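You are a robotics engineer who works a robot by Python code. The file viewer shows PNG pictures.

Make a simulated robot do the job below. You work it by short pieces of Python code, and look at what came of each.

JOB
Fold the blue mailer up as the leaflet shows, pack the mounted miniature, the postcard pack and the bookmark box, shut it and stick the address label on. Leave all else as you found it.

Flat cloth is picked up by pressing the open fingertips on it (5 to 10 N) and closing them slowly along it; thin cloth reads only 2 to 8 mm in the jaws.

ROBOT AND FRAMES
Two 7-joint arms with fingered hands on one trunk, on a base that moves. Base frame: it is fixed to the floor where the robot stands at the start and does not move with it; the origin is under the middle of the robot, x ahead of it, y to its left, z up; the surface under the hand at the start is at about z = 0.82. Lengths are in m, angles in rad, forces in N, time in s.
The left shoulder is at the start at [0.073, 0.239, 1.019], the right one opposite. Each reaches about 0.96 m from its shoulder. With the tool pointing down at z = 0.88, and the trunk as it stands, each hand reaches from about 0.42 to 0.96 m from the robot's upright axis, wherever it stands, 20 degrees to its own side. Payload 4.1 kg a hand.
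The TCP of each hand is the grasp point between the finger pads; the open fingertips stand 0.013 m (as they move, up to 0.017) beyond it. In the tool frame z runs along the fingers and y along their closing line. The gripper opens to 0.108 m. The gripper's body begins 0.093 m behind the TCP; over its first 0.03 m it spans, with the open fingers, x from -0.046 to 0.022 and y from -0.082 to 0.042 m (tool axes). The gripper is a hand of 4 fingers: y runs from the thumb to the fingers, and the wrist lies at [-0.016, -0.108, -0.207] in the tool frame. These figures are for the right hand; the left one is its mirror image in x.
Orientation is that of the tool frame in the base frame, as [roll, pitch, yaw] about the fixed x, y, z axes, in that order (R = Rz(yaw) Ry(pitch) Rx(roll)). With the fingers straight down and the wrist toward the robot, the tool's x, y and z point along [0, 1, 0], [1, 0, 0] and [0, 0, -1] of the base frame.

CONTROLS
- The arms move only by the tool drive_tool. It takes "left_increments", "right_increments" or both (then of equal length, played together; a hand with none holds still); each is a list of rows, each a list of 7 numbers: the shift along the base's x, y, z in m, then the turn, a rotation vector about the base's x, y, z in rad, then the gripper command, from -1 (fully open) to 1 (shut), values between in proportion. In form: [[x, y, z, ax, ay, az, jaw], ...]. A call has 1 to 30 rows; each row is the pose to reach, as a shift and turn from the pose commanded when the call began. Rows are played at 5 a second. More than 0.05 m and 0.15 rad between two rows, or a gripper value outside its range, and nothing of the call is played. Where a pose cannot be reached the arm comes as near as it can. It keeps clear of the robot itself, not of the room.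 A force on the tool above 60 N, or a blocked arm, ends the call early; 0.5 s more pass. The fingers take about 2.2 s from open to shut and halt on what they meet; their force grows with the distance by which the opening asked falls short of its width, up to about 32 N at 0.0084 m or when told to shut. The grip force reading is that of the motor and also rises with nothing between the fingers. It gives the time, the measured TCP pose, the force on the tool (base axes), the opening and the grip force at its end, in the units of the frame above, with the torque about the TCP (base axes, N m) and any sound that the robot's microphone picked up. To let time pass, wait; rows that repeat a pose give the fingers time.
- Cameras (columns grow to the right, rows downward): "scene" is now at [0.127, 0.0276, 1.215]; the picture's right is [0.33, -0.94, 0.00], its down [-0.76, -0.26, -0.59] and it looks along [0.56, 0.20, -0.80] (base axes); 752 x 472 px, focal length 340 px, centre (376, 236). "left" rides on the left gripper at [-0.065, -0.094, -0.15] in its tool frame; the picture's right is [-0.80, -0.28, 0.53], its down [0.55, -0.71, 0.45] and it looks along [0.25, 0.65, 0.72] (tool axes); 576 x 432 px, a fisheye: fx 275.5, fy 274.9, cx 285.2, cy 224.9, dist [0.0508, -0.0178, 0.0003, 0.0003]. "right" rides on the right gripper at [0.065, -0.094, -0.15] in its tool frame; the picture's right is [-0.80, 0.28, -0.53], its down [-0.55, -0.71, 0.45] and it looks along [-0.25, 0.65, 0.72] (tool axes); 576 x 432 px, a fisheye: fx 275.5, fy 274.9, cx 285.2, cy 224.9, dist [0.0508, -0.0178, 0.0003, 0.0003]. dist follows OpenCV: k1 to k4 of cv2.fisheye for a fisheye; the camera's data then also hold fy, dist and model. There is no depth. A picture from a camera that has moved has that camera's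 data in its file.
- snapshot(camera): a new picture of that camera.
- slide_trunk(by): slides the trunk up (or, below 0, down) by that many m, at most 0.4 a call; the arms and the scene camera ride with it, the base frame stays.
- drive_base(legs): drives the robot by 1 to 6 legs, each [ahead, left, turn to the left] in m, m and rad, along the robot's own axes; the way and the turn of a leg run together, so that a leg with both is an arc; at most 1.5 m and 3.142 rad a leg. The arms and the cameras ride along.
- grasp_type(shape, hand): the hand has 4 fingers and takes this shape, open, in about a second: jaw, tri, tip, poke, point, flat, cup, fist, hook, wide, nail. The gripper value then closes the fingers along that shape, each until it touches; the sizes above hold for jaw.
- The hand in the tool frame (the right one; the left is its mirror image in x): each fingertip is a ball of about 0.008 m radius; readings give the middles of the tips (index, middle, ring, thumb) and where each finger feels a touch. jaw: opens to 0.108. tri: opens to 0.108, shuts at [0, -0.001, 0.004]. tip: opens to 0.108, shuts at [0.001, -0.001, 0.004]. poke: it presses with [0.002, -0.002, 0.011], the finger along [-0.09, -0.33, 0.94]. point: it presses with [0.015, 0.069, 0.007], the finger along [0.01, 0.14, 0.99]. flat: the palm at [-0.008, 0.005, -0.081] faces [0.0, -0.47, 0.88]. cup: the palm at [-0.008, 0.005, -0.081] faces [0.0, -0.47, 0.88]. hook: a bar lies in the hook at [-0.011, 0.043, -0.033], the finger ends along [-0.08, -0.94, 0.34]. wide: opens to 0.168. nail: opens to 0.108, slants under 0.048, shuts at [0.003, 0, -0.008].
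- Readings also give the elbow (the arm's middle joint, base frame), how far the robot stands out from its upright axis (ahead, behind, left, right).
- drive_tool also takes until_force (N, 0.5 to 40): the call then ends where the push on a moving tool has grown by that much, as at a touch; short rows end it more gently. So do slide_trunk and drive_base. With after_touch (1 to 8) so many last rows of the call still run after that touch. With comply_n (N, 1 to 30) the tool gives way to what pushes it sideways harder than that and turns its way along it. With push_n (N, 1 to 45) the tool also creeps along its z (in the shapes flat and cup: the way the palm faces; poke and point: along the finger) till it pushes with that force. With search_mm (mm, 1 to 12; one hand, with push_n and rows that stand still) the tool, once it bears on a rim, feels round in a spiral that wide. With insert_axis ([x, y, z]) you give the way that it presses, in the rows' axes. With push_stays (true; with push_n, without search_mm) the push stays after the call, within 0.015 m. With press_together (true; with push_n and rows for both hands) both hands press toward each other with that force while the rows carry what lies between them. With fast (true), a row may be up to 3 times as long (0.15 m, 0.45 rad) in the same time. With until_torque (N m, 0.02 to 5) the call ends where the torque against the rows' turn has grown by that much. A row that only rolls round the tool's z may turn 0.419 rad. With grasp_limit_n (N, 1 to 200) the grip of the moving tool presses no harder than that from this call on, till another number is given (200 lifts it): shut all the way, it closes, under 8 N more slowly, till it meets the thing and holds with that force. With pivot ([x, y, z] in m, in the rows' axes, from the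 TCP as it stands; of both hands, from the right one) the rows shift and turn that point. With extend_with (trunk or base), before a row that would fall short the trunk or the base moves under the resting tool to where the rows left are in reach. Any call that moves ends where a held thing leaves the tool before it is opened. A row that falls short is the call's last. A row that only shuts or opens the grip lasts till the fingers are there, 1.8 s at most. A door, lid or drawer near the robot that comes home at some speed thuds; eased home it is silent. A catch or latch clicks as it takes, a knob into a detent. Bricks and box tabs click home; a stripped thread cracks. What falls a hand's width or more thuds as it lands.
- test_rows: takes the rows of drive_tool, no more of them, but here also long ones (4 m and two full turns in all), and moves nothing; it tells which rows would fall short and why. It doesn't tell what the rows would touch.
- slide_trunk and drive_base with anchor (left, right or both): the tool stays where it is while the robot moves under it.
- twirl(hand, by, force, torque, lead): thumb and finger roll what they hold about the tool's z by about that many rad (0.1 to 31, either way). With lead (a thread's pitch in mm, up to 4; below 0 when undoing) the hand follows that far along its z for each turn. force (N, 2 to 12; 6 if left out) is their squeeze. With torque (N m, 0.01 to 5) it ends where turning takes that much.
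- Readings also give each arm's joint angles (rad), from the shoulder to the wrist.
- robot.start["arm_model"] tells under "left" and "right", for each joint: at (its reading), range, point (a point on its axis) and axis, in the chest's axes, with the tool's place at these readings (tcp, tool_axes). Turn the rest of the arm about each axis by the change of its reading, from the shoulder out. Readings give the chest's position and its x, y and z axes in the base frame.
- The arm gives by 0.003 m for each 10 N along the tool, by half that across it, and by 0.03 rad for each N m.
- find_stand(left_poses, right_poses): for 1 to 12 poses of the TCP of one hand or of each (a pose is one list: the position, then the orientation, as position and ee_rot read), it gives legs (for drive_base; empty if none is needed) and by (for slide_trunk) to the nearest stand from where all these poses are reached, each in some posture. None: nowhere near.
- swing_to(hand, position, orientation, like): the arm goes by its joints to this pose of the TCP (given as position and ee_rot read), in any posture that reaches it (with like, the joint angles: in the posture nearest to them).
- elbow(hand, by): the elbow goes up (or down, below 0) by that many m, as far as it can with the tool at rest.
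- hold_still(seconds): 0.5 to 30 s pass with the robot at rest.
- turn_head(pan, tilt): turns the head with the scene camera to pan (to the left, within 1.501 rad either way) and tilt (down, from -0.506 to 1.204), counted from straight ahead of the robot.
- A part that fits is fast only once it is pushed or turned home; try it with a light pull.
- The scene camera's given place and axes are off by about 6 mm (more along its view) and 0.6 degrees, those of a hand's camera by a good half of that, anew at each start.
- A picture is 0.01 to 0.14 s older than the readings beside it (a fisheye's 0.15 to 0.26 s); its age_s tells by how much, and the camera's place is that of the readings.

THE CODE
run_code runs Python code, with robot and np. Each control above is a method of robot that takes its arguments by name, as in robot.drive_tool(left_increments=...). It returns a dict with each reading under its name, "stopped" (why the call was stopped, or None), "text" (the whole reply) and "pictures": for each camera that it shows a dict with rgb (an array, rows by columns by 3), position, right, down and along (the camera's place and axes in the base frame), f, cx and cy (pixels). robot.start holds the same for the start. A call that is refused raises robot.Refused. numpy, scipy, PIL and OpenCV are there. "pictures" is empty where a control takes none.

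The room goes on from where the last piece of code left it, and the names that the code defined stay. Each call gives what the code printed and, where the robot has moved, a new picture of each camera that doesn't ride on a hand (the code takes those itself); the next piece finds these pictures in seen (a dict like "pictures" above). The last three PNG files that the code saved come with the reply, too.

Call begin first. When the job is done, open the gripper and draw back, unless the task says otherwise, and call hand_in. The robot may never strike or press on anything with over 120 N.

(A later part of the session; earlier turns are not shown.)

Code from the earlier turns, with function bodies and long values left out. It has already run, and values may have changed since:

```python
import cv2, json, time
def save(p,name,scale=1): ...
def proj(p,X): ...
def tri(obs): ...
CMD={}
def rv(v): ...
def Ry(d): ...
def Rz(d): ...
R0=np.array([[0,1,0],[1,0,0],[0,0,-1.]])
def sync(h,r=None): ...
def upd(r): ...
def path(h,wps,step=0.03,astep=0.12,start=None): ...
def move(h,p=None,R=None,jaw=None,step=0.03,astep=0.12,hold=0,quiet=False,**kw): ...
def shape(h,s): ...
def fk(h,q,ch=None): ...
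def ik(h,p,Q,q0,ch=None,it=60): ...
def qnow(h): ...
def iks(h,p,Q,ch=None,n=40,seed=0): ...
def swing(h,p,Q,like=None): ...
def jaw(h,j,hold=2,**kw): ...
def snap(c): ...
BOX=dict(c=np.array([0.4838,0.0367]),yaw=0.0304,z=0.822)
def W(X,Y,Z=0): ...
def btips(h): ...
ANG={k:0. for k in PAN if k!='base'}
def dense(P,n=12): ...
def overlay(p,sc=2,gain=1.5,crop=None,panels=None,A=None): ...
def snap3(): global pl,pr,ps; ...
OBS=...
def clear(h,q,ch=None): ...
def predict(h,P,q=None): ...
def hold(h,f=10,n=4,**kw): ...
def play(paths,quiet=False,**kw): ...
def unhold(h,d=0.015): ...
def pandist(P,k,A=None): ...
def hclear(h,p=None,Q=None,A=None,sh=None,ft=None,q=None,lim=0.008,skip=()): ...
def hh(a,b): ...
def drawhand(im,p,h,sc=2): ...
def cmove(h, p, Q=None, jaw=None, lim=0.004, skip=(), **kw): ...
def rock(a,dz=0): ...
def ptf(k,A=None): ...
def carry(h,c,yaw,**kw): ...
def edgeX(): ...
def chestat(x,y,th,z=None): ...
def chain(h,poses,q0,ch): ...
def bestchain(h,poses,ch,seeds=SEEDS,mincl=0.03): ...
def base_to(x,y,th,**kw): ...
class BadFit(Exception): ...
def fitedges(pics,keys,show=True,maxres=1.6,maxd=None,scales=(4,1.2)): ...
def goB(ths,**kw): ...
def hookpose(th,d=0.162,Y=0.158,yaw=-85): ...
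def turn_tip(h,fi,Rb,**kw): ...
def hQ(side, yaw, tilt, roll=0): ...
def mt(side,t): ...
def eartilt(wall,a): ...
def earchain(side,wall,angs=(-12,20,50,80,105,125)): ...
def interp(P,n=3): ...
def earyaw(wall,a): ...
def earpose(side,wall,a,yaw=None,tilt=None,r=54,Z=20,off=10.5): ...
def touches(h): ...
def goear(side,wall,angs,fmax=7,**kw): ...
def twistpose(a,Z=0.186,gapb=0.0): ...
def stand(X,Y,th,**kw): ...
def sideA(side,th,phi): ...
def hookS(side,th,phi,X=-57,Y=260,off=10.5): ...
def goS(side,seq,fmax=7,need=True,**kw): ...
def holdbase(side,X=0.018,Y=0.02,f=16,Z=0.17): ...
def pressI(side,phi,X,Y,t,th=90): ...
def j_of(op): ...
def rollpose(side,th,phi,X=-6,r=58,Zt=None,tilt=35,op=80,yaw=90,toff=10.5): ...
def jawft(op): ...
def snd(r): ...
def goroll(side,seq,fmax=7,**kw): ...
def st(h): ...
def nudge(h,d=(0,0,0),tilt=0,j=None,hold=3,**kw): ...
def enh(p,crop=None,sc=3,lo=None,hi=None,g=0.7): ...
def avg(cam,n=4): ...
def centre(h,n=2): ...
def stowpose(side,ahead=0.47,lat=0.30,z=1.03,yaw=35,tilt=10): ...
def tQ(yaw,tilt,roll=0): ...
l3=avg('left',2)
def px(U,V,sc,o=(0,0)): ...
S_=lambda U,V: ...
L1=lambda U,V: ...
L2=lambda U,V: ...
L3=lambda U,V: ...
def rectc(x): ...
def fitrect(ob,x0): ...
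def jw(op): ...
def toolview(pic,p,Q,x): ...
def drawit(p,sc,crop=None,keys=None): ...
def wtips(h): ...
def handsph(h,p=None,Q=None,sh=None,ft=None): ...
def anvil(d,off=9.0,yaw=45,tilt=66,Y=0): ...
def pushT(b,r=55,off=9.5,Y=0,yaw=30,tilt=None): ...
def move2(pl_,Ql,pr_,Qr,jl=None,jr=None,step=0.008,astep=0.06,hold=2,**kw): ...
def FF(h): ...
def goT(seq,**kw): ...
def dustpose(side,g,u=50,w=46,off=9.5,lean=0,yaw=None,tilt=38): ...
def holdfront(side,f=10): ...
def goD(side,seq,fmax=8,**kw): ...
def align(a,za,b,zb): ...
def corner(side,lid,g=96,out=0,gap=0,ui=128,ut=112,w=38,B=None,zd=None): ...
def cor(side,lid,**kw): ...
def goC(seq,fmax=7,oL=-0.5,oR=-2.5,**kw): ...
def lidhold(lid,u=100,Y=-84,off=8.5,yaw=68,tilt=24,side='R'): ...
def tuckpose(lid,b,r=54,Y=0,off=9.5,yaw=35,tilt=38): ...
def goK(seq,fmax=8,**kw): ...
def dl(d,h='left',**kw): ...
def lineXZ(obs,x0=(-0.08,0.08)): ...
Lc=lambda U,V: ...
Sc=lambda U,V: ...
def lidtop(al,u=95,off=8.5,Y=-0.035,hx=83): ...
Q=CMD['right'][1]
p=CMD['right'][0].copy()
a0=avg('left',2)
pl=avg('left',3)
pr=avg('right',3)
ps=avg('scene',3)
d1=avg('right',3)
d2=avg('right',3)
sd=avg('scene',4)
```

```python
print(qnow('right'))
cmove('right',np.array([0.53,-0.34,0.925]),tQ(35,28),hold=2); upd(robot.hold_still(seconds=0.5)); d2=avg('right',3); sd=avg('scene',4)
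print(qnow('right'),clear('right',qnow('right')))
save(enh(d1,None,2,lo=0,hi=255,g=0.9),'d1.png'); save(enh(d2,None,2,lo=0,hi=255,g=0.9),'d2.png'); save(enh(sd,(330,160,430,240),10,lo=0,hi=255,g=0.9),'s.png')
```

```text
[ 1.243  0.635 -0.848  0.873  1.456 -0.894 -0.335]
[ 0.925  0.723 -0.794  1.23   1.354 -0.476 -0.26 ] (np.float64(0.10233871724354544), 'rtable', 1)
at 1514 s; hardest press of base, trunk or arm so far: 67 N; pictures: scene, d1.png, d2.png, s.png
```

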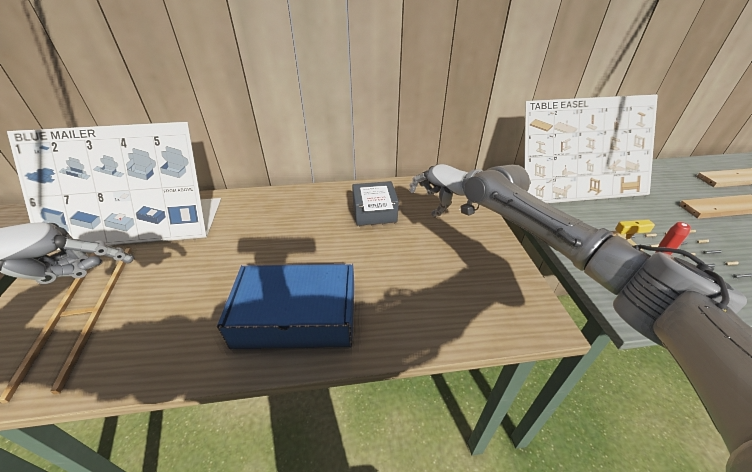

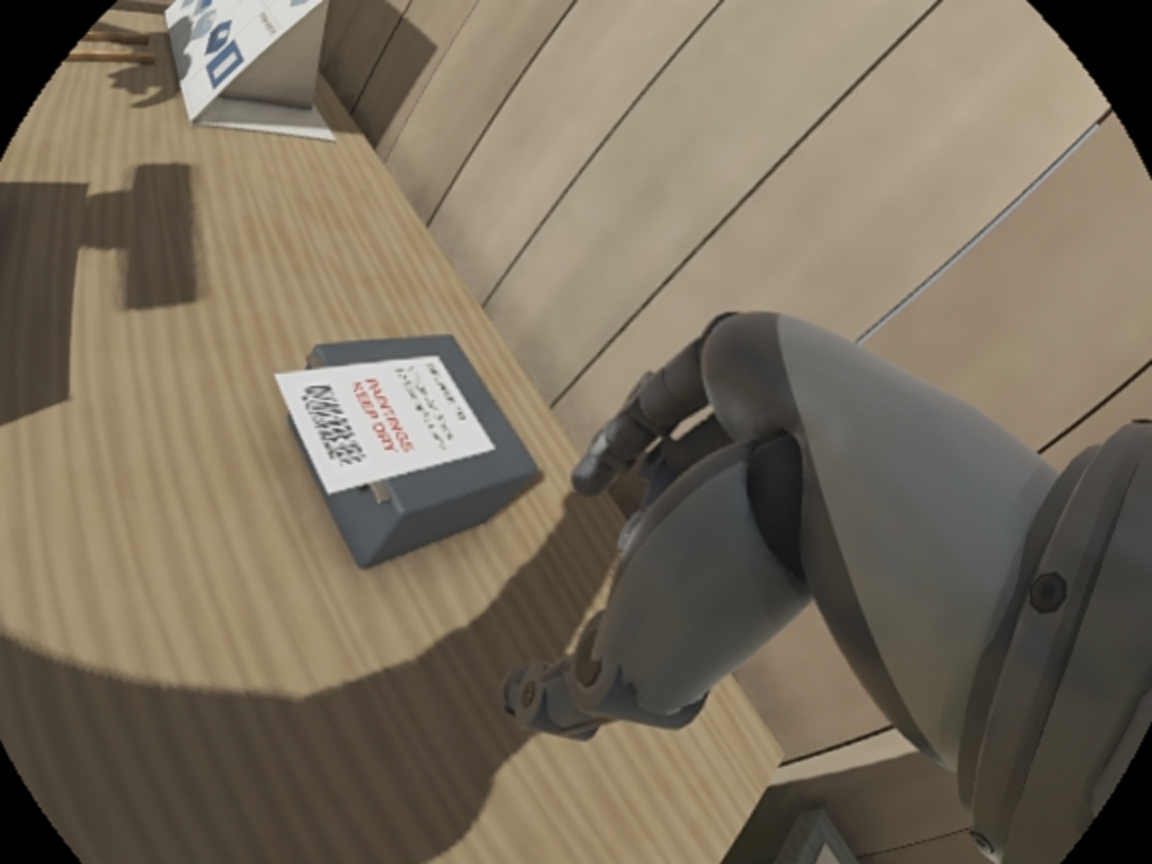

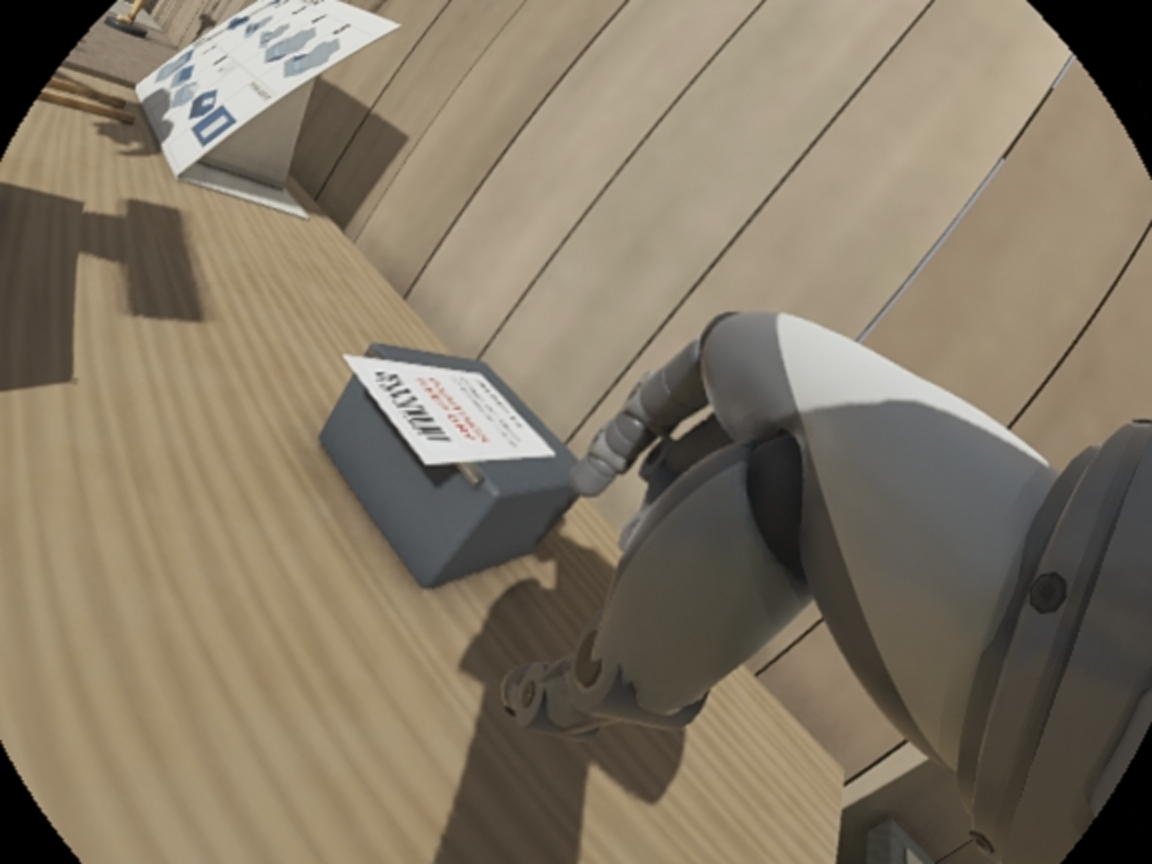

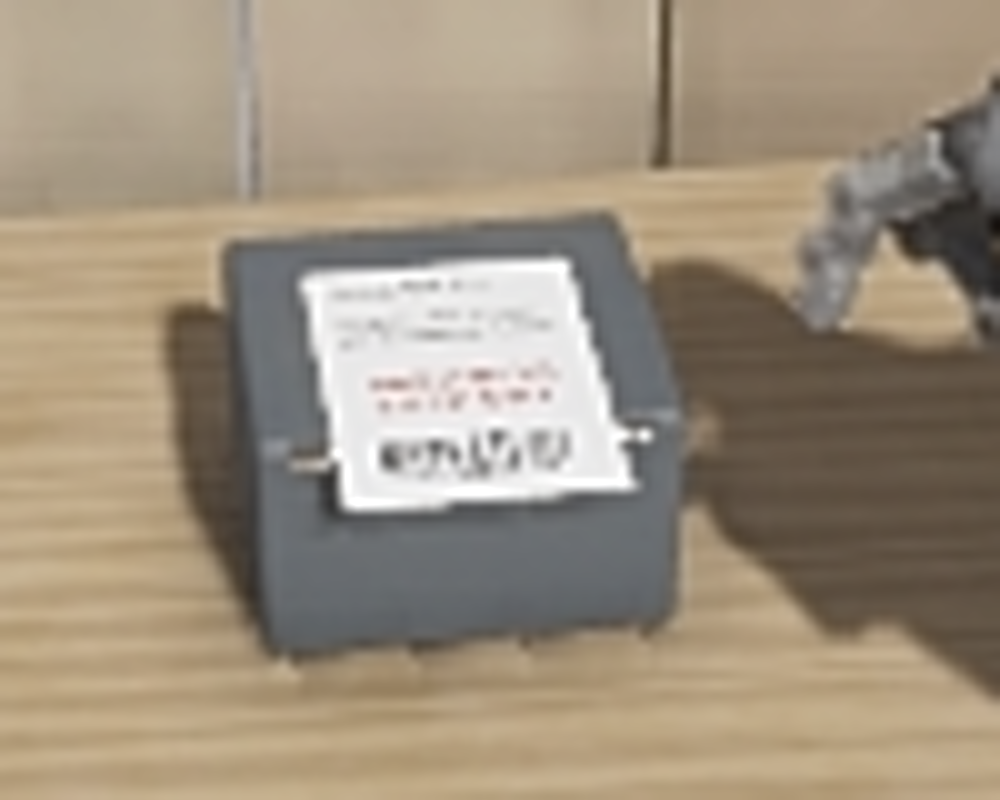

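```python
D1=lambda U,V:(d1,*px(U,V,2)); D2=lambda U,V:(d2,*px(U,V,2)); SD=lambda U,V:(sd,*px(U,V,10,(330,160)))
lab=[[D1(495,448),D2(555,456),SD(568,257)],[D1(329,493),D2(426,463),SD(637,489)],[D1(274,375),D2(343,354),SD(340,513)],[D1(438,357),D2(485,375),SD(302,273)]]
for o in lab: t=tri(o); print(t[0].round(4),np.round(t[1],1).tolist())
LAB=fitrect(lab,[0.62,-0.24,0.895,-0.15,0.11,0.076])
for nm,o in (('top nr',[D1(403,514),D2(497,494),SD(682,412)]),('top nl',[D1(315,345),D2(372,343),SD(258,446)]),('top fl',[D1(452,335),D2(482,357),SD(224,241)]),('top fr',[D1(541,473),SD(613,210)]),('bot nr',[D1(363,568),D2(426,588),SD(675,620)]),('bar r',[D1(385,500),D2(478,482),SD(650,435)])):
    t=tri(o); print(nm,t[0].round(4),np.round(t[1],1).tolist())
save(enh(d2,(150,150,310,310),6,lo=0,hi=230,g=0.7),'d2.png'); save(enh(d1,(120,150,290,300),6,lo=0,hi=230,g=0.7),'d1.png')
```

```text
[ 0.6672 -0.2777  0.8966] [[-0.7, 0.0], [0.9, 0.2], [-0.2, 0.0]]
[ 0.553  -0.2669  0.8963] [[-1.2, -0.3], [0.7, 1.4], [-0.2, -0.3]]
[ 0.5617 -0.1888  0.8949] [[-0.3, -1.4], [-0.2, 1.4], [0.1, -0.1]]
[ 0.6766 -0.2017  0.8967] [[0.4, -0.8], [-0.8, 0.6], [0.2, -0.1]]
[ 614.4 -234.1  896.5   -5.6  115.8   76.3] rms 0.69
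top nr [ 0.5864 -0.29    0.8934] [[-0.7, -1.5], [1.1, 1.0], [0.1, 0.2]]
top nl [ 0.5966 -0.1731  0.8941] [[-0.1, -0.8], [0.4, 0.5], [0.1, 0.2]]
top fl [ 0.7007 -0.1826  0.8962] [[-1.4, -1.7], [1.0, 1.8], [0.0, -0.2]]
top fr [ 0.7017 -0.3022  0.8872] [[0.6, -0.9], [0.2, 0.4]]
bot nr [ 0.5873 -0.2903  0.8216] [[-0.6, -0.1], [0.4, 0.9], [-0.2, -0.2]]
bar r [ 0.5825 -0.2795  0.8916] [[-0.6, -0.7], [-0.0, 1.1], [-0.0, -0.3]]
at 1514 s; hardest press of base, trunk or arm so far: 67 N; pictures: d2.png, d1.png
```

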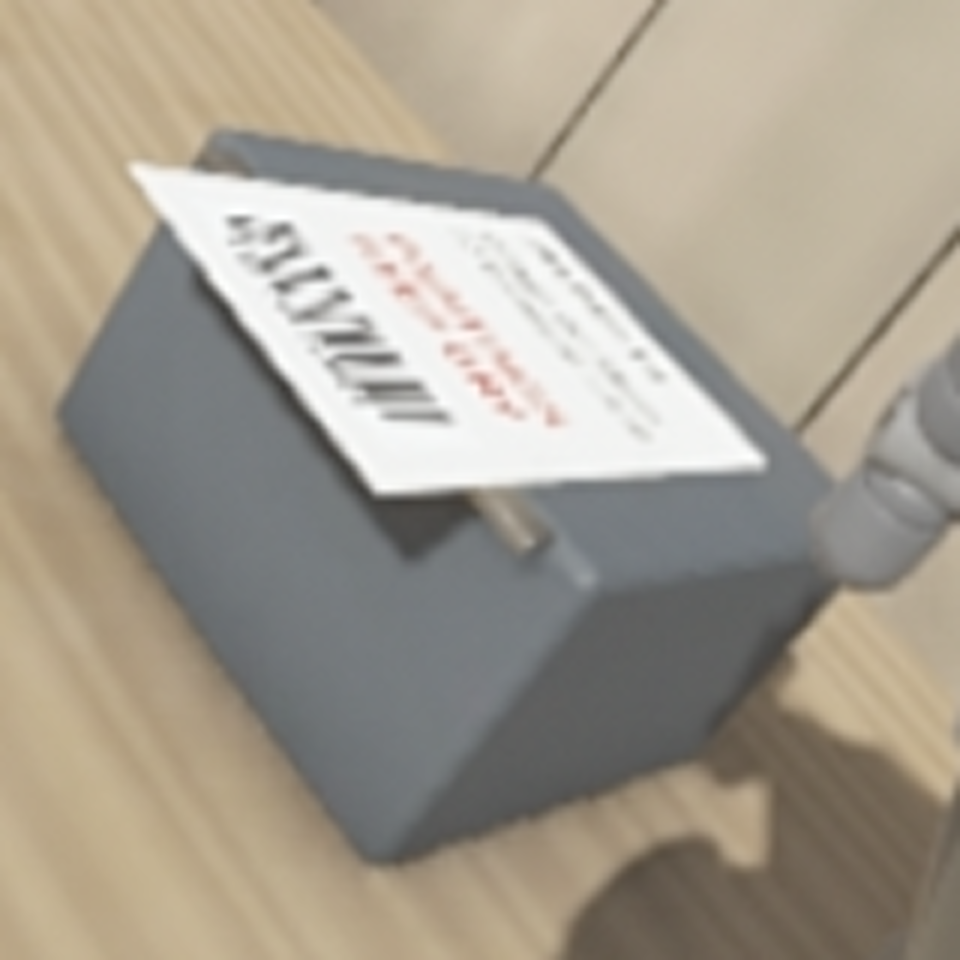

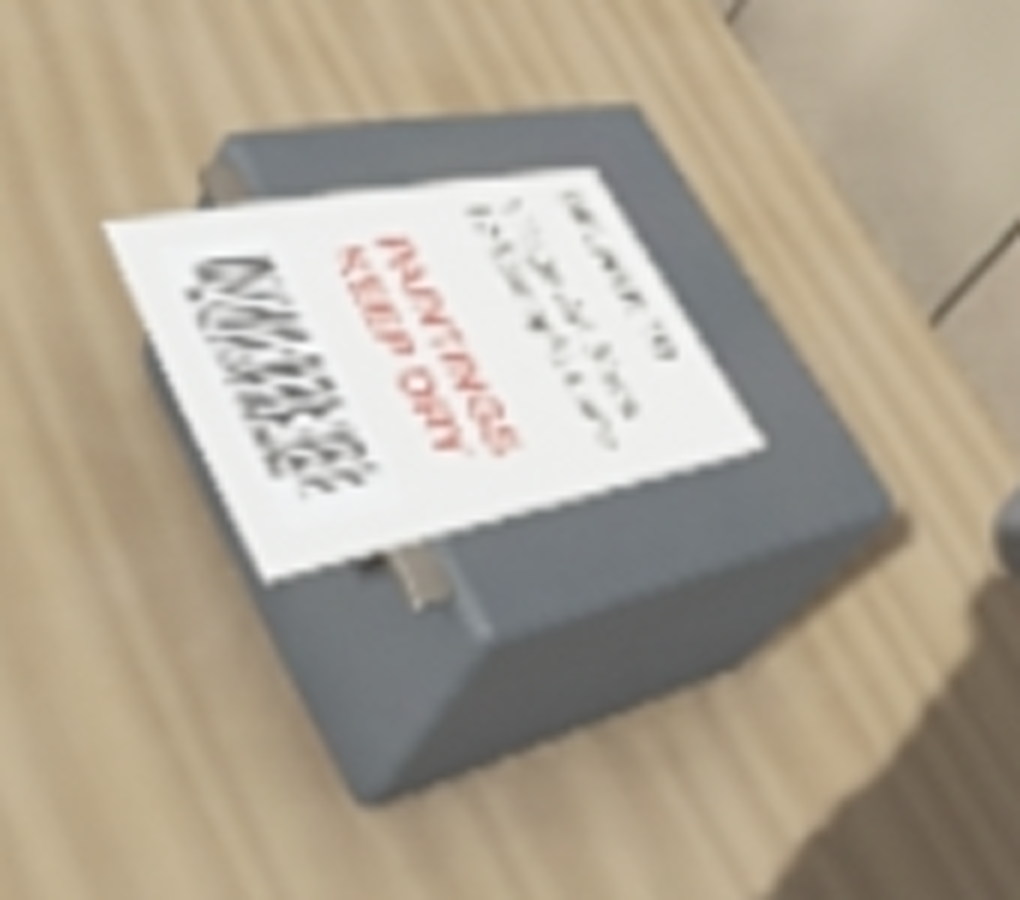

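```python
RL=rv([0,0,LAB[3]]); Lnear=np.array(LAB[:3])+RL@np.array([-LAB[4]/2,0,0]); print(Lnear)
OBS['disp']=(np.array([0.6465,-0.2372,0.858]),RL,np.array([0.056,0.060,0.038]))
def labpose(back=0,up=0,tilt=55,ins=16):
    Q=RL@Ry(-tilt)@R0; return Lnear+RL@np.array([(ins-back)/1000,0,up/1000])-Q@np.array([0,0,0.004]),Q
for tilt in (52,58):
  for bx,by,th in ((-0.30,-0.02,-0.134),(-0.36,0.0,-0.1),(-0.36,0.1,-0.1),(-0.33,0.2,-0.3),(-0.36,-0.1,-0.1),(-0.33,-0.25,0.1),(-0.40,0.05,-0.1)):
    a=chain('right',[labpose(90,40,40),labpose(40,10,tilt),labpose(0,0,tilt)],qnow('right'),chestat(bx,by,th))
    print(tilt,(bx,by,th),round(a[0],2),a[1] and round(a[1],3),a[2] and a[2][-1].round(2),a[2] and fk('right',a[2][-1],chestat(bx,by,th))[2][3].round(2))
```

```text
[ 0.5568 -0.2285  0.8965]
52 (-0.3, -0.02, -0.134) 0.25 -0.005 [ 0.7   0.01 -0.07  0.81 -1.81 -0.21  1.94] [ 0.01 -0.27  0.94]
52 (-0.36, 0.0, -0.1) 0.06 0.038 [ 1.16 -0.23  1.29  0.44 -1.03  0.29 -0.02] [ 0.03 -0.16  1.06]
52 (-0.36, 0.1, -0.1) 0.36 0.032 [ 1.03 -0.03  0.78  0.42 -0.75  0.23  0.22] [ 0.03 -0.13  1.03]
52 (-0.33, 0.2, -0.3) -1 None None None
52 (-0.36, -0.1, -0.1) 0.22 0.004 [ 1.04  0.03 -0.48  0.25 -1.82 -0.45  2.47] [ 0.04 -0.32  1.04]
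52 (-0.33, -0.25, 0.1) 0.3 -0.006 [ 0.84  0.01 -0.44  0.62 -1.4  -0.67  1.89] [ 0.06 -0.4   0.98]
52 (-0.4, 0.05, -0.1) -1 None None None
58 (-0.3, -0.02, -0.134) -1 None None None
58 (-0.36, 0.0, -0.1) 0.05 0.03 [ 1.14 -0.19  1.26  0.35 -0.9   0.44 -0.12] [ 0.04 -0.17  1.05]
58 (-0.36, 0.1, -0.1) 0.28 0.02 [ 1.05 -0.01  0.84  0.31 -0.65  0.4   0.06] [ 0.04 -0.14  1.04]
58 (-0.33, 0.2, -0.3) -1 None None None
58 (-0.36, -0.1, -0.1) 0.03 -0.009 [ 1.11 -0.   -0.24  0.06 -2.35 -0.58  2.79] [ 0.05 -0.3   1.07]
58 (-0.33, -0.25, 0.1) 0.3 -0.023 [ 0.86  0.03 -0.51  0.54 -1.56 -0.73  2.12] [ 0.06 -0.4   0.98]
58 (-0.4, 0.05, -0.1) -1 None None None
at 1514 s; hardest press of base, trunk or arm so far: 67 N; pictures: none, as the robot has not moved
```

```python
def search(h,p,Q,ch,n=40,top=3):
    o=[(min(m,0.3)/0.3*0.05+min(clear(h,q,ch)[0],0.09),m,clear(h,q,ch),q,e) for m,q,e in iks(h,p,Q,ch,n)]
    o.sort(key=lambda a:-a[0])
    for s,m,c,q,e in o[:top]: print('   ',round(m,2),round(c[0],3),c[1:],q.round(2),e.round(2))
for b in ((-0.30,-0.02,-0.134),(-0.27,0.1,-0.134),(-0.27,-0.15,0.0)):
    ch=chestat(*b)
    for tilt in (48,56):
        print(b,'natural',tilt); search('right',*labpose(0,0,tilt),ch,n=25,top=2)
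    p,Q=labpose(0,0,85); print(b,'flipped'); search('right',p,Q@Rz(180),ch,n=25,top=2)
```

```text
(-0.3, -0.02, -0.134) natural 48
    0.38 0.044 ('table', 6) [ 1.38  0.45 -2.17  1.   -0.27 -0.91  2.62] [ 0.12 -0.37  1.16]
    0.1 0.074 ('table', 2) [ 1.64 -0.3   2.45  1.16  0.46 -0.74 -2.39] [ 0.11 -0.12  1.18]
(-0.3, -0.02, -0.134) natural 56
    0.36 0.042 ('table', 2) [ 1.05  0.46 -1.2   1.15  2.51  0.86 -1.25] [ 0.08 -0.39  1.07]
    0.27 0.019 ('table', 6) [ 1.35  0.4  -2.22  0.93 -0.35 -1.03  2.73] [ 0.12 -0.36  1.14]
(-0.3, -0.02, -0.134) flipped
    0.82 0.093 ('table', 6) [ 1.13  0.42 -1.36  1.11  0.43 -0.87 -1.81] [ 0.09 -0.38  1.08]
    0.76 0.096 ('table', 6) [ 1.02  0.36 -1.12  1.09  0.33 -0.93 -1.99] [ 0.08 -0.36  1.05]
(-0.27, 0.1, -0.134) natural 48
    0.16 0.074 ('table', 2) [ 1.53 -0.24  2.22  1.27  0.33 -0.88 -2.07] [ 0.14 -0.03  1.16]
    0.11 0.074 ('table', 2) [ 1.12  0.75 -1.35  1.3   2.75  0.76 -1.21] [ 0.08 -0.36  1.13]
(-0.27, 0.1, -0.134) natural 56
    0.39 0.042 ('table', 2) [ 0.98  0.7  -1.21  1.3   2.47  0.8  -1.14] [ 0.07 -0.36  1.08]
    0.19 0.042 ('table', 2) [ 1.52 -0.18  2.37  1.25  0.47 -1.05 -2.29] [ 0.15 -0.05  1.15]
(-0.27, 0.1, -0.134) flipped
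    1.1 0.093 ('table', 6) [ 1.08  0.69 -1.4   1.3   0.45 -0.77 -1.8 ] [ 0.08 -0.35  1.1 ]
    1.03 0.096 ('table', 6) [ 0.97  0.64 -1.18  1.29  0.41 -0.84 -1.97] [ 0.07 -0.34  1.07]
(-0.27, -0.15, 0.0) natural 48
    0.06 0.074 ('table', 2) [ 1.7   0.17 -2.43  1.19 -2.8   1.14 -0.53] [ 0.2  -0.31  1.25]
    0.49 0.033 ('table', 6) [ 1.37  0.47 -2.08  1.24 -0.13 -1.2   2.44] [ 0.19 -0.45  1.16]
(-0.27, -0.15, 0.0) natural 56
    0.31 0.042 ('table', 2) [ 1.    0.46 -1.18  1.34  2.56  1.14 -1.39] [ 0.14 -0.48  1.05]
    0.5 0.003 ('table', 6) [ 1.3   0.43 -2.06  1.16 -0.27 -1.29  2.49] [ 0.18 -0.44  1.13]
(-0.27, -0.15, 0.0) flipped
    0.86 0.091 ('table', 6) [ 1.19  0.46 -1.52  1.31  0.41 -1.07 -1.5 ] [ 0.17 -0.46  1.1 ]
    0.79 0.092 ('table', 6) [ 1.02  0.38 -1.22  1.27  0.27 -1.15 -1.73] [ 0.15 -0.45  1.05]
at 1514 s; hardest press of base, trunk or arm so far: 67 N; pictures: none, as the robot has not moved
```

```python
def flipQ(pitch,yaw=None): return rv([0,0,LAB[3] if yaw is None else yaw])@Ry(-(90-pitch))@R0@Rz(180)
base_to(-0.29,0.06,np.radians(-8),anchor='both')
cmove('right',np.array([0.50,-0.27,1.06]),tQ(20,40),j_of(40)); print(qnow('right'))
Qa=RL@Ry(-65)@R0
for sg in (1,-1):
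    wp=[(np.array([0.51,-0.25,1.08]),Qa@Rz(sg*40),None),(np.array([0.51,-0.24,1.07]),Qa@Rz(sg*100),None),(np.array([0.51,-0.23,1.03]),flipQ(15)@Rz(-sg*30),None),(np.array([0.50,-0.225,0.98]),flipQ(8),None)]
    o=predict('right',path('right',wp)); print(sg,max(e for q,e in o)); 
    for q,e in o[::4]+o[-1:]: print('   ',q.round(2),round(clear('right',q)[0],3))
```

```text
base [-0.2905, 0.0588, -0.141] None
[ 0.723  0.703 -0.48   1.655  0.52  -0.646  0.452]
1 0.0019215772238242316
    [ 0.68  0.6  -0.41  1.66  0.33 -0.67  0.55] 0.124
    [ 0.6   0.15 -0.12  1.6  -0.32 -0.65  0.82] 0.062
    [ 0.69 -0.33  0.34  1.41 -1.23 -0.42  1.35] 0.067
    [ 0.77 -0.37  0.35  1.34 -1.33 -0.74  1.78] 0.086
    [ 0.89 -0.37  0.35  1.28 -1.22 -1.08  2.08] 0.117
    [ 0.95 -0.37  0.39  1.26 -1.05 -1.25  2.38] 0.131
    [ 0.97 -0.37  0.42  1.29 -0.84 -1.33  2.66] 0.134
    [ 0.9  -0.37  0.43  1.4  -0.57 -1.34  2.88] 0.124
    [ 0.85 -0.37  0.44  1.46 -0.42 -1.32  2.97] 0.116
-1 0.00023823570063302198
    [ 0.71  0.68 -0.49  1.66  0.42 -0.6   0.41] 0.141
    [ 0.66  0.62 -0.51  1.62  0.11 -0.36  0.21] 0.111
    [ 0.82  0.86 -0.83  1.59  0.19 -0.19  0.07] 0.162
    [ 1.23  1.06 -1.42  1.57  0.34 -0.04 -0.05] 0.191
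    [ 1.6   1.03 -1.94  1.54  0.32  0.04 -0.13] 0.252
    [ 1.8   0.91 -2.26  1.53  0.22 -0.01 -0.22] 0.26
    [ 1.93  0.73 -2.54  1.56  0.16 -0.18 -0.3 ] 0.248
    [ 1.89  0.64 -2.53  1.64  0.41 -0.47 -0.73] 0.205
at 1518 s; hardest press of base, trunk or arm so far: 67 N; pictures: scene
```

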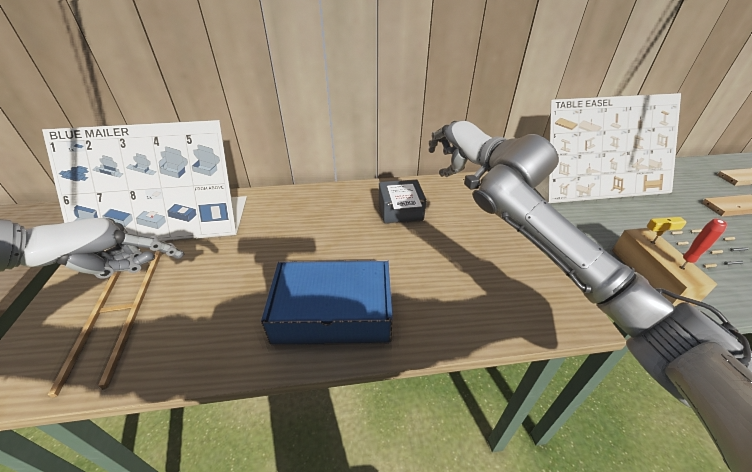

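```python
p,Q=np.array([0.49,-0.225,1.02]),flipQ(12)
q1,e=ik('right',p,Q,np.array([1.1,0.65,-1.4,1.5,0.45,-0.8,-1.8])); print(q1.round(2),e); q0=qnow('right')
for t in np.linspace(0,1,6):
    q=q0+(q1-q0)*t; print(fk('right',q)[0].round(3),round(clear('right',q)[0],3))
assert e<1e-3 and min(clear('right',q0+(q1-q0)*t)[0] for t in np.linspace(0,1,12))>0.06
swing('right',p,Q,like=q1)
Q=flipQ(3)
def labp(back,up=0,ins=14): return Lnear+RL@np.array([(ins-back)/1000,0,up/1000])-Q@np.array([0,0,0.004])
cmove('right',labp(55,30),Q); cmove('right',labp(32,0),Q,exact=True); upd(robot.hold_still(seconds=0.5))
print(qnow('right'),clear('right',qnow('right')),wtips('right')[[0,3]],Lnear)
d3=avg('right',3); sd2=avg('scene',3)
im=enh(d3,None,2,lo=0,hi=255,g=0.8)
for u,v in (proj(d3,dense(rectc(LAB),10))+0.5)*2-0.5: cv2.circle(im,(int(round(u)),int(round(v))),1,(255,0,255),-1)
save(im,'d3.png'); save(enh(sd2,(340,140,500,270),6,lo=0,hi=255,g=0.9),'s.png')
```

```text
[ 1.27  0.86 -1.37  1.75  0.75 -1.12 -1.81] 7.589124928467441e-06
[ 0.5   -0.273  1.06 ] 0.15
[ 0.501 -0.239  1.044] 0.173
[ 0.5   -0.222  1.033] 0.177
[ 0.498 -0.215  1.028] 0.184
[ 0.496 -0.216  1.025] 0.198
[ 0.49  -0.225  1.02 ] 0.218
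R box [ 215.6 -196.1  199.4] F [-1.3, -0.1, 0.2] T [0.0, -0.02, -0.03] gap 0.0397 gf 0.1 err [0. 0. 0.]
[ 1.283  0.876 -1.379  1.761  0.745 -1.117 -1.801]
[ 1.077  0.679 -1.428  1.407  0.328 -0.86  -1.66 ] (np.float64(0.083978065463398), 'table', 6) [[ 0.537  -0.2261  0.8697]
 [ 0.5386 -0.2249  0.9253]] [ 0.5568 -0.2285  0.8965]
at 1525 s; hardest press of base, trunk or arm so far: 67 N; pictures: scene, d3.png, s.png
```

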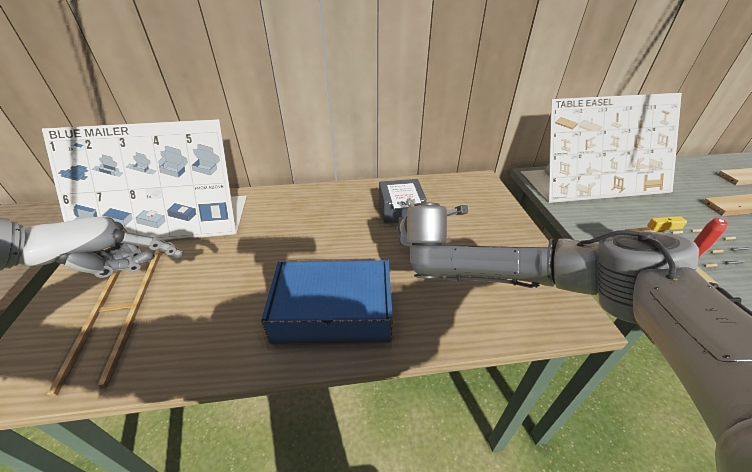

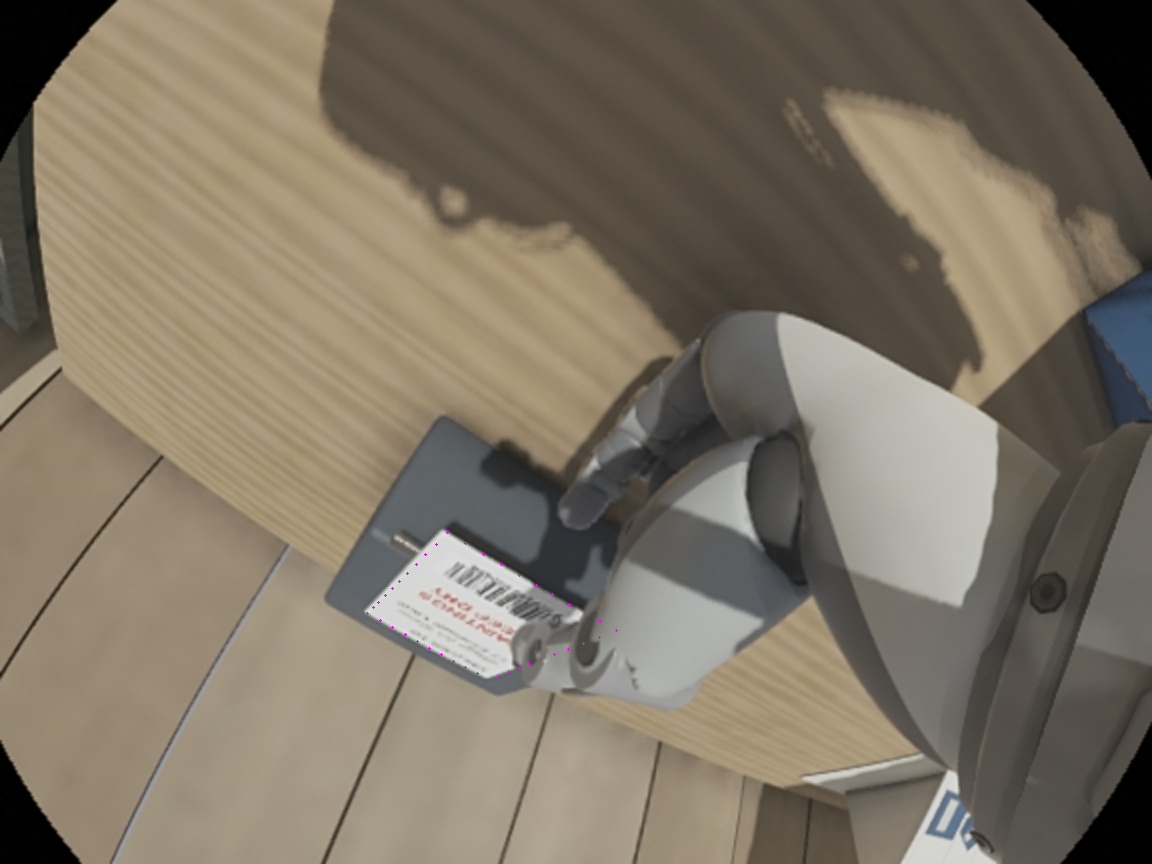

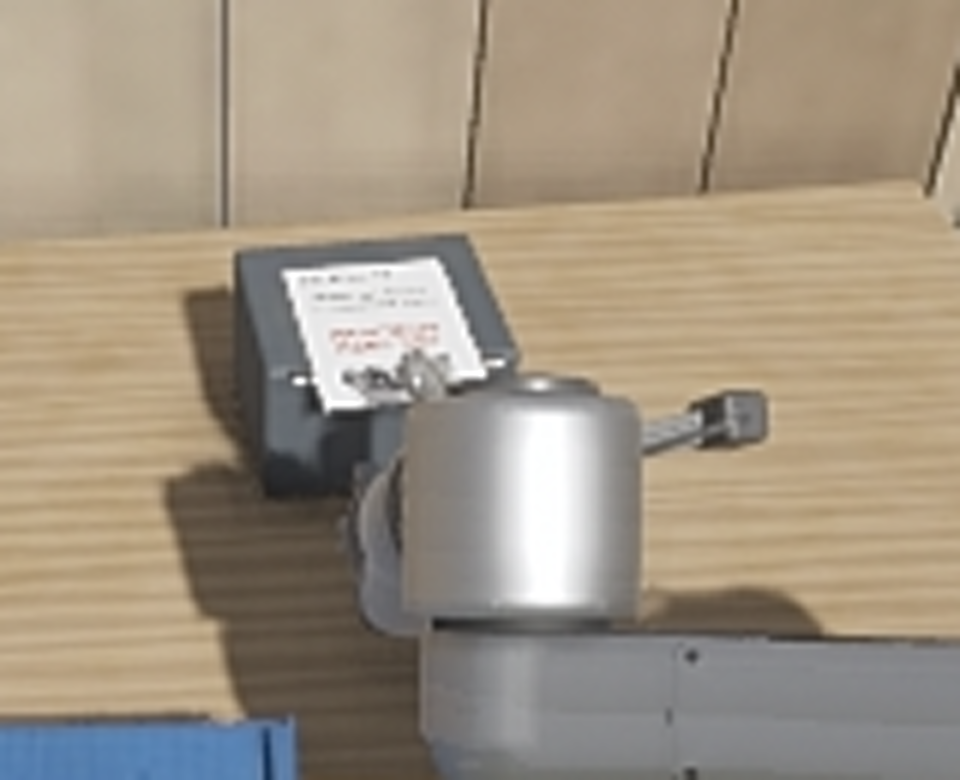

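```python
cmove('right',labp(0,-0.5),Q,exact=True,step=0.008,lim=0.002); print(wtips('right')[[0,3]],touches('right'))
jaw('right',j_of(12),hold=3,grasp_limit_n=8)
r=jaw('right',1.0,hold=6,grasp_limit_n=8); st('right'); print(r['right_fingertips'],r.get('right_touch'))
a0=snap('right')
def lift(d,**kw):
    r=move('right',CMD['right'][0]+RL@np.array(d)/1000,step=0.002,hold=2,quiet=True,**kw); print(d,FF('right'),r['right_torque'],touches('right'),snd(r),r['stopped'] or ''); return r
for d in ((0,0,4),(-1,0,5),(-2,0,6)):
    r=lift(d,until_force=5)
    if r['stopped']: break
a1=avg('right',2); sd2=avg('scene',2)
save(np.hstack([enh(a0,(130,190,330,390),4,lo=0,hi=255,g=0.8),enh(a1,(130,190,330,390),4,lo=0,hi=255,g=0.8)]),'r.png'); save(enh(sd2,(340,140,500,270),6,lo=0,hi=255,g=0.9),'s.png'); save(enh(avg('left',2),None,2,lo=0,hi=255,g=0.9),'l.png')
```

```text
[[ 0.5708 -0.2291  0.8681]
 [ 0.5725 -0.2278  0.9237]] []
F [0.7 0.5 0.3] T [-0.   -0.03  0.01] gap 0.0002 gf 8.1 mid [ 228.9 -181.7   81.8] th [ 297.5 -184.4   82.2] [0, 3] [] 
[[0.0014, 0.0057, 0.0042], [-0.0096, -0.0028, -0.0644], [-0.0269, -0.0037, -0.0708], [0.0015, -0.0068, 0.0032]] [[0.0024, 0.0005, 0.0041], None, None, [0.001, -0.0001, 0.0028]]
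(0, 0, 4) [-0.1 -0.2  0.3] [0.01, 0.0, 0.02] [0, 3] [] 
(-1, 0, 5) [ 0.  -0.1  0.2] [0.01, 0.01, -0.01] [0, 3] [] 
(-2, 0, 6) [ 0.3 -0.1  0.1] [0.02, -0.01, 0.0] [0, 3] []
at 1536 s; hardest press of base, trunk or arm so far: 67 N; pictures: scene, r.png, s.png, l.png
```

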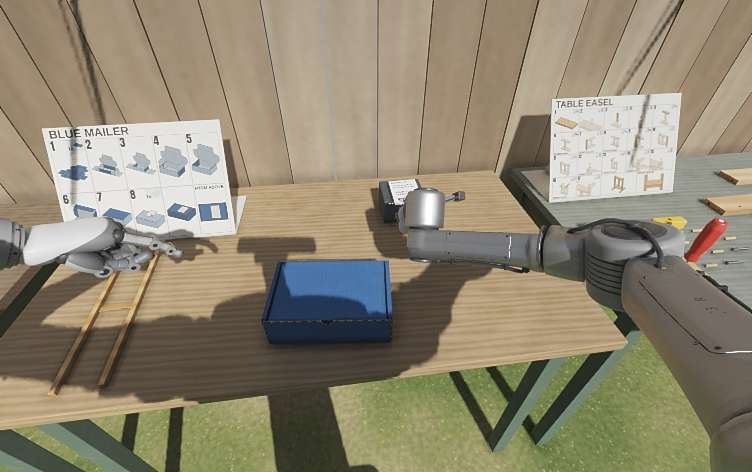

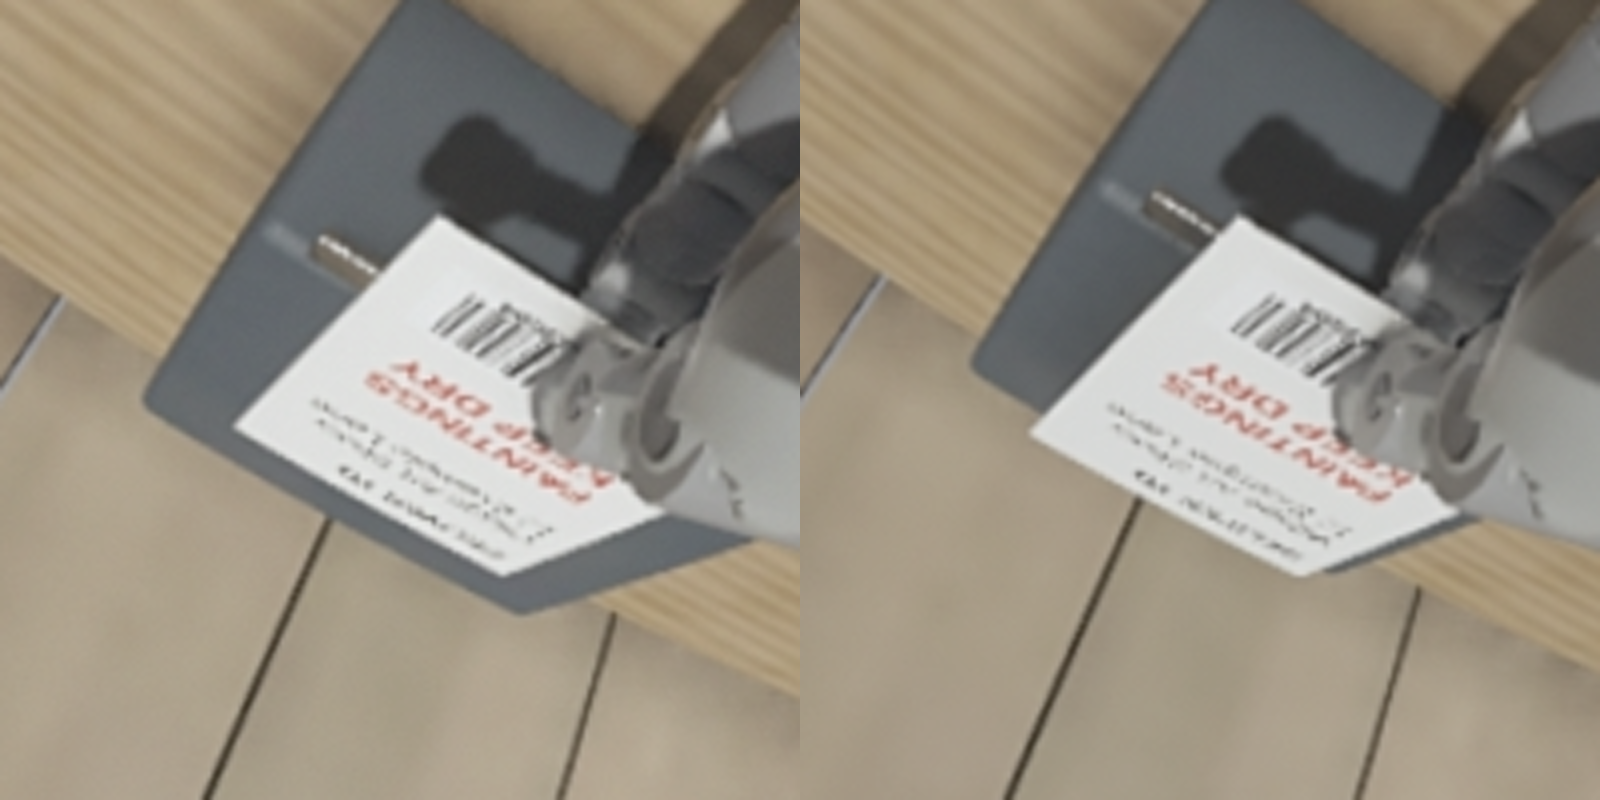

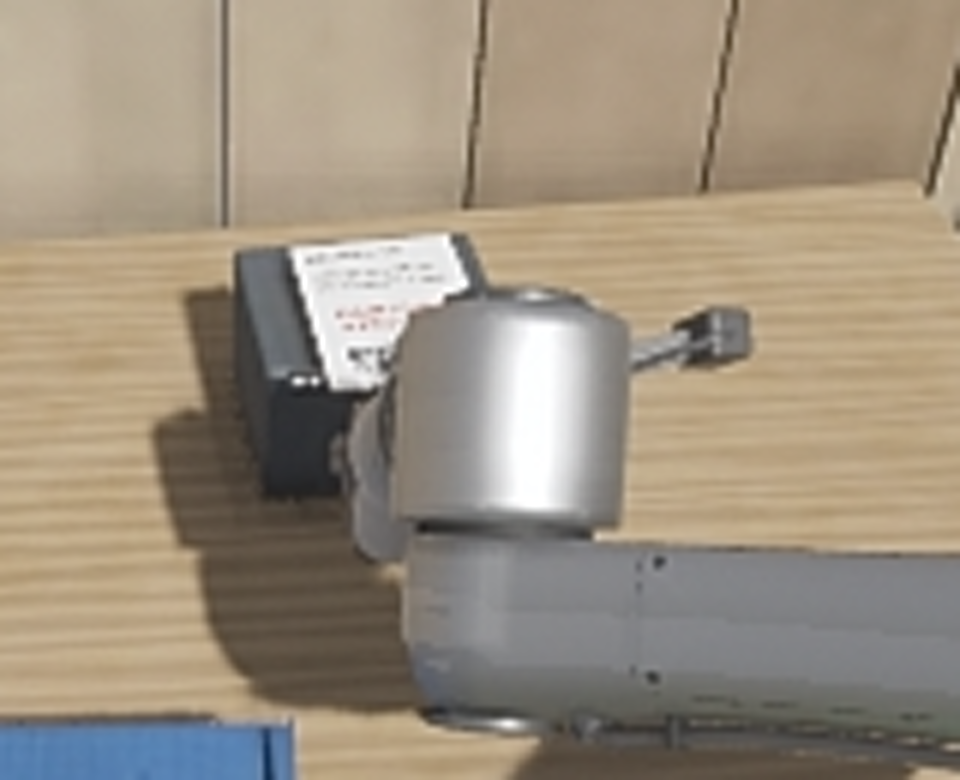

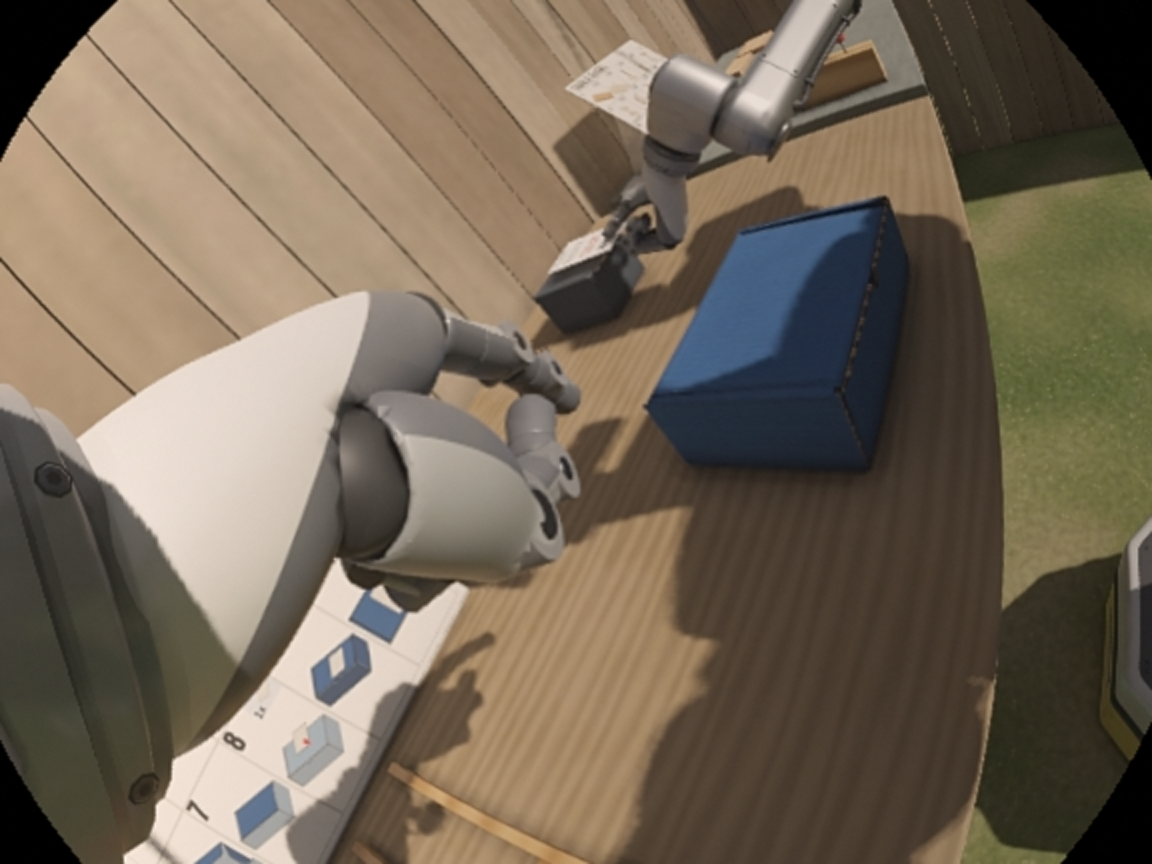

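```python
move('right',CMD['right'][0]+RL@np.array([-0.03,0,0.05]),step=0.012,hold=1,quiet=True); print(touches('right'))
c,Rl,_=OBS['leaflet']
def planeview(pic,cen,ex,ey,w,h,res):
    xs=np.arange(-w/2,w/2,res); ys=np.arange(h/2,-h/2,-res); G=np.stack(np.meshgrid(xs,ys),-1)
    P=cen+G[...,:1].reshape(-1,1)*ex+G[...,1:].reshape(-1,1)*ey
    q=proj(pic,P).reshape(len(ys),len(xs),2).astype(np.float32); return cv2.remap(pic['rgb'].astype(np.uint8),q[...,0],q[...,1],cv2.INTER_CUBIC)
im=planeview(l3,c+Rl[:,0]*0.085-Rl[:,1]*0.075,Rl[:,0],Rl[:,1],0.26,0.12,0.00018)
save(im,'lf.png')
```

```text
[0, 3]
at 1537 s; hardest press of base, trunk or arm so far: 67 N; pictures: scene, lf.png
```

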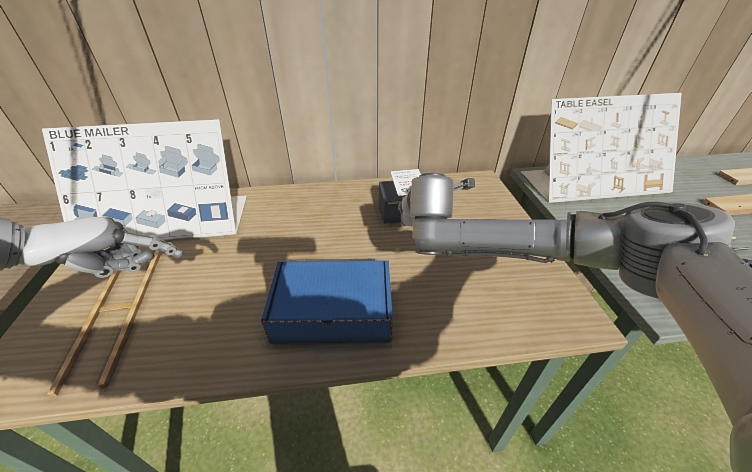

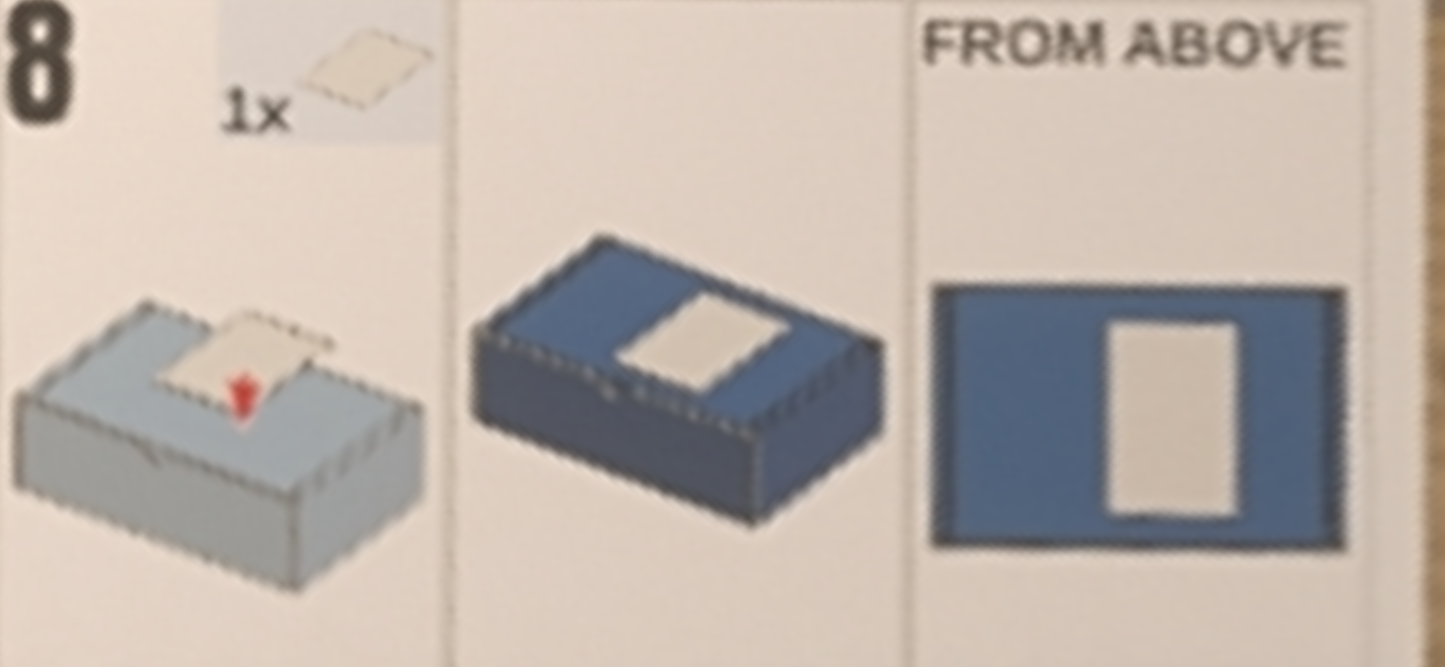

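```python
Qp=flipQ(15,BOX['yaw']); pp=W(-0.045,-0.02,0.135)
wp=[(np.array([0.42,-0.17,1.0]),flipQ(10),None),(pp,Qp,None)]
o=predict('right',path('right',wp)); print(max(e for q,e in o),o[-1][0].round(2),min(clear('right',q) for q,e in o))
cmove('right',*wp[0][:2],step=0.025); cmove('right',pp,Qp,step=0.025,exact=True)
shape('left','poke'); sync('left')
cmove('left',W(-0.02,0.17,0.16),hQ('L',55,22),hold=2)
upd(robot.turn_head(pan=0.0,tilt=0.85)); upd(robot.hold_still(seconds=0.5))
pl=avg('left',3); pr=avg('right',3); ps=avg('scene',3); print(qnow('right'),qnow('left'),touches('right'))
save(overlay(pl,3,crop=(200,40,560,330),panels=['F','SL','TL','lid','TR']),'l.png'); save(overlay(pr,3,crop=(60,110,420,400),panels=['F','TR','lid','TL']),'r.png'); save(overlay(ps,5,crop=(260,160,480,330),panels=['F','TL','lid','TR']),'s.png')
```

```text
3.6191165143864768e-06 [ 1.2   0.41 -1.47  2.15  0.56 -1.84 -1.16] (np.float64(0.16094962331661186), 'table', 6)
[ 1.199  0.412 -1.484  2.162  0.555 -1.838 -1.143] [ 0.56   1.154 -0.565  2.114  1.48  -0.712 -0.213] [0, 3]
at 1548 s; hardest press of base, trunk or arm so far: 67 N; pictures: scene, l.png, r.png, s.png
```

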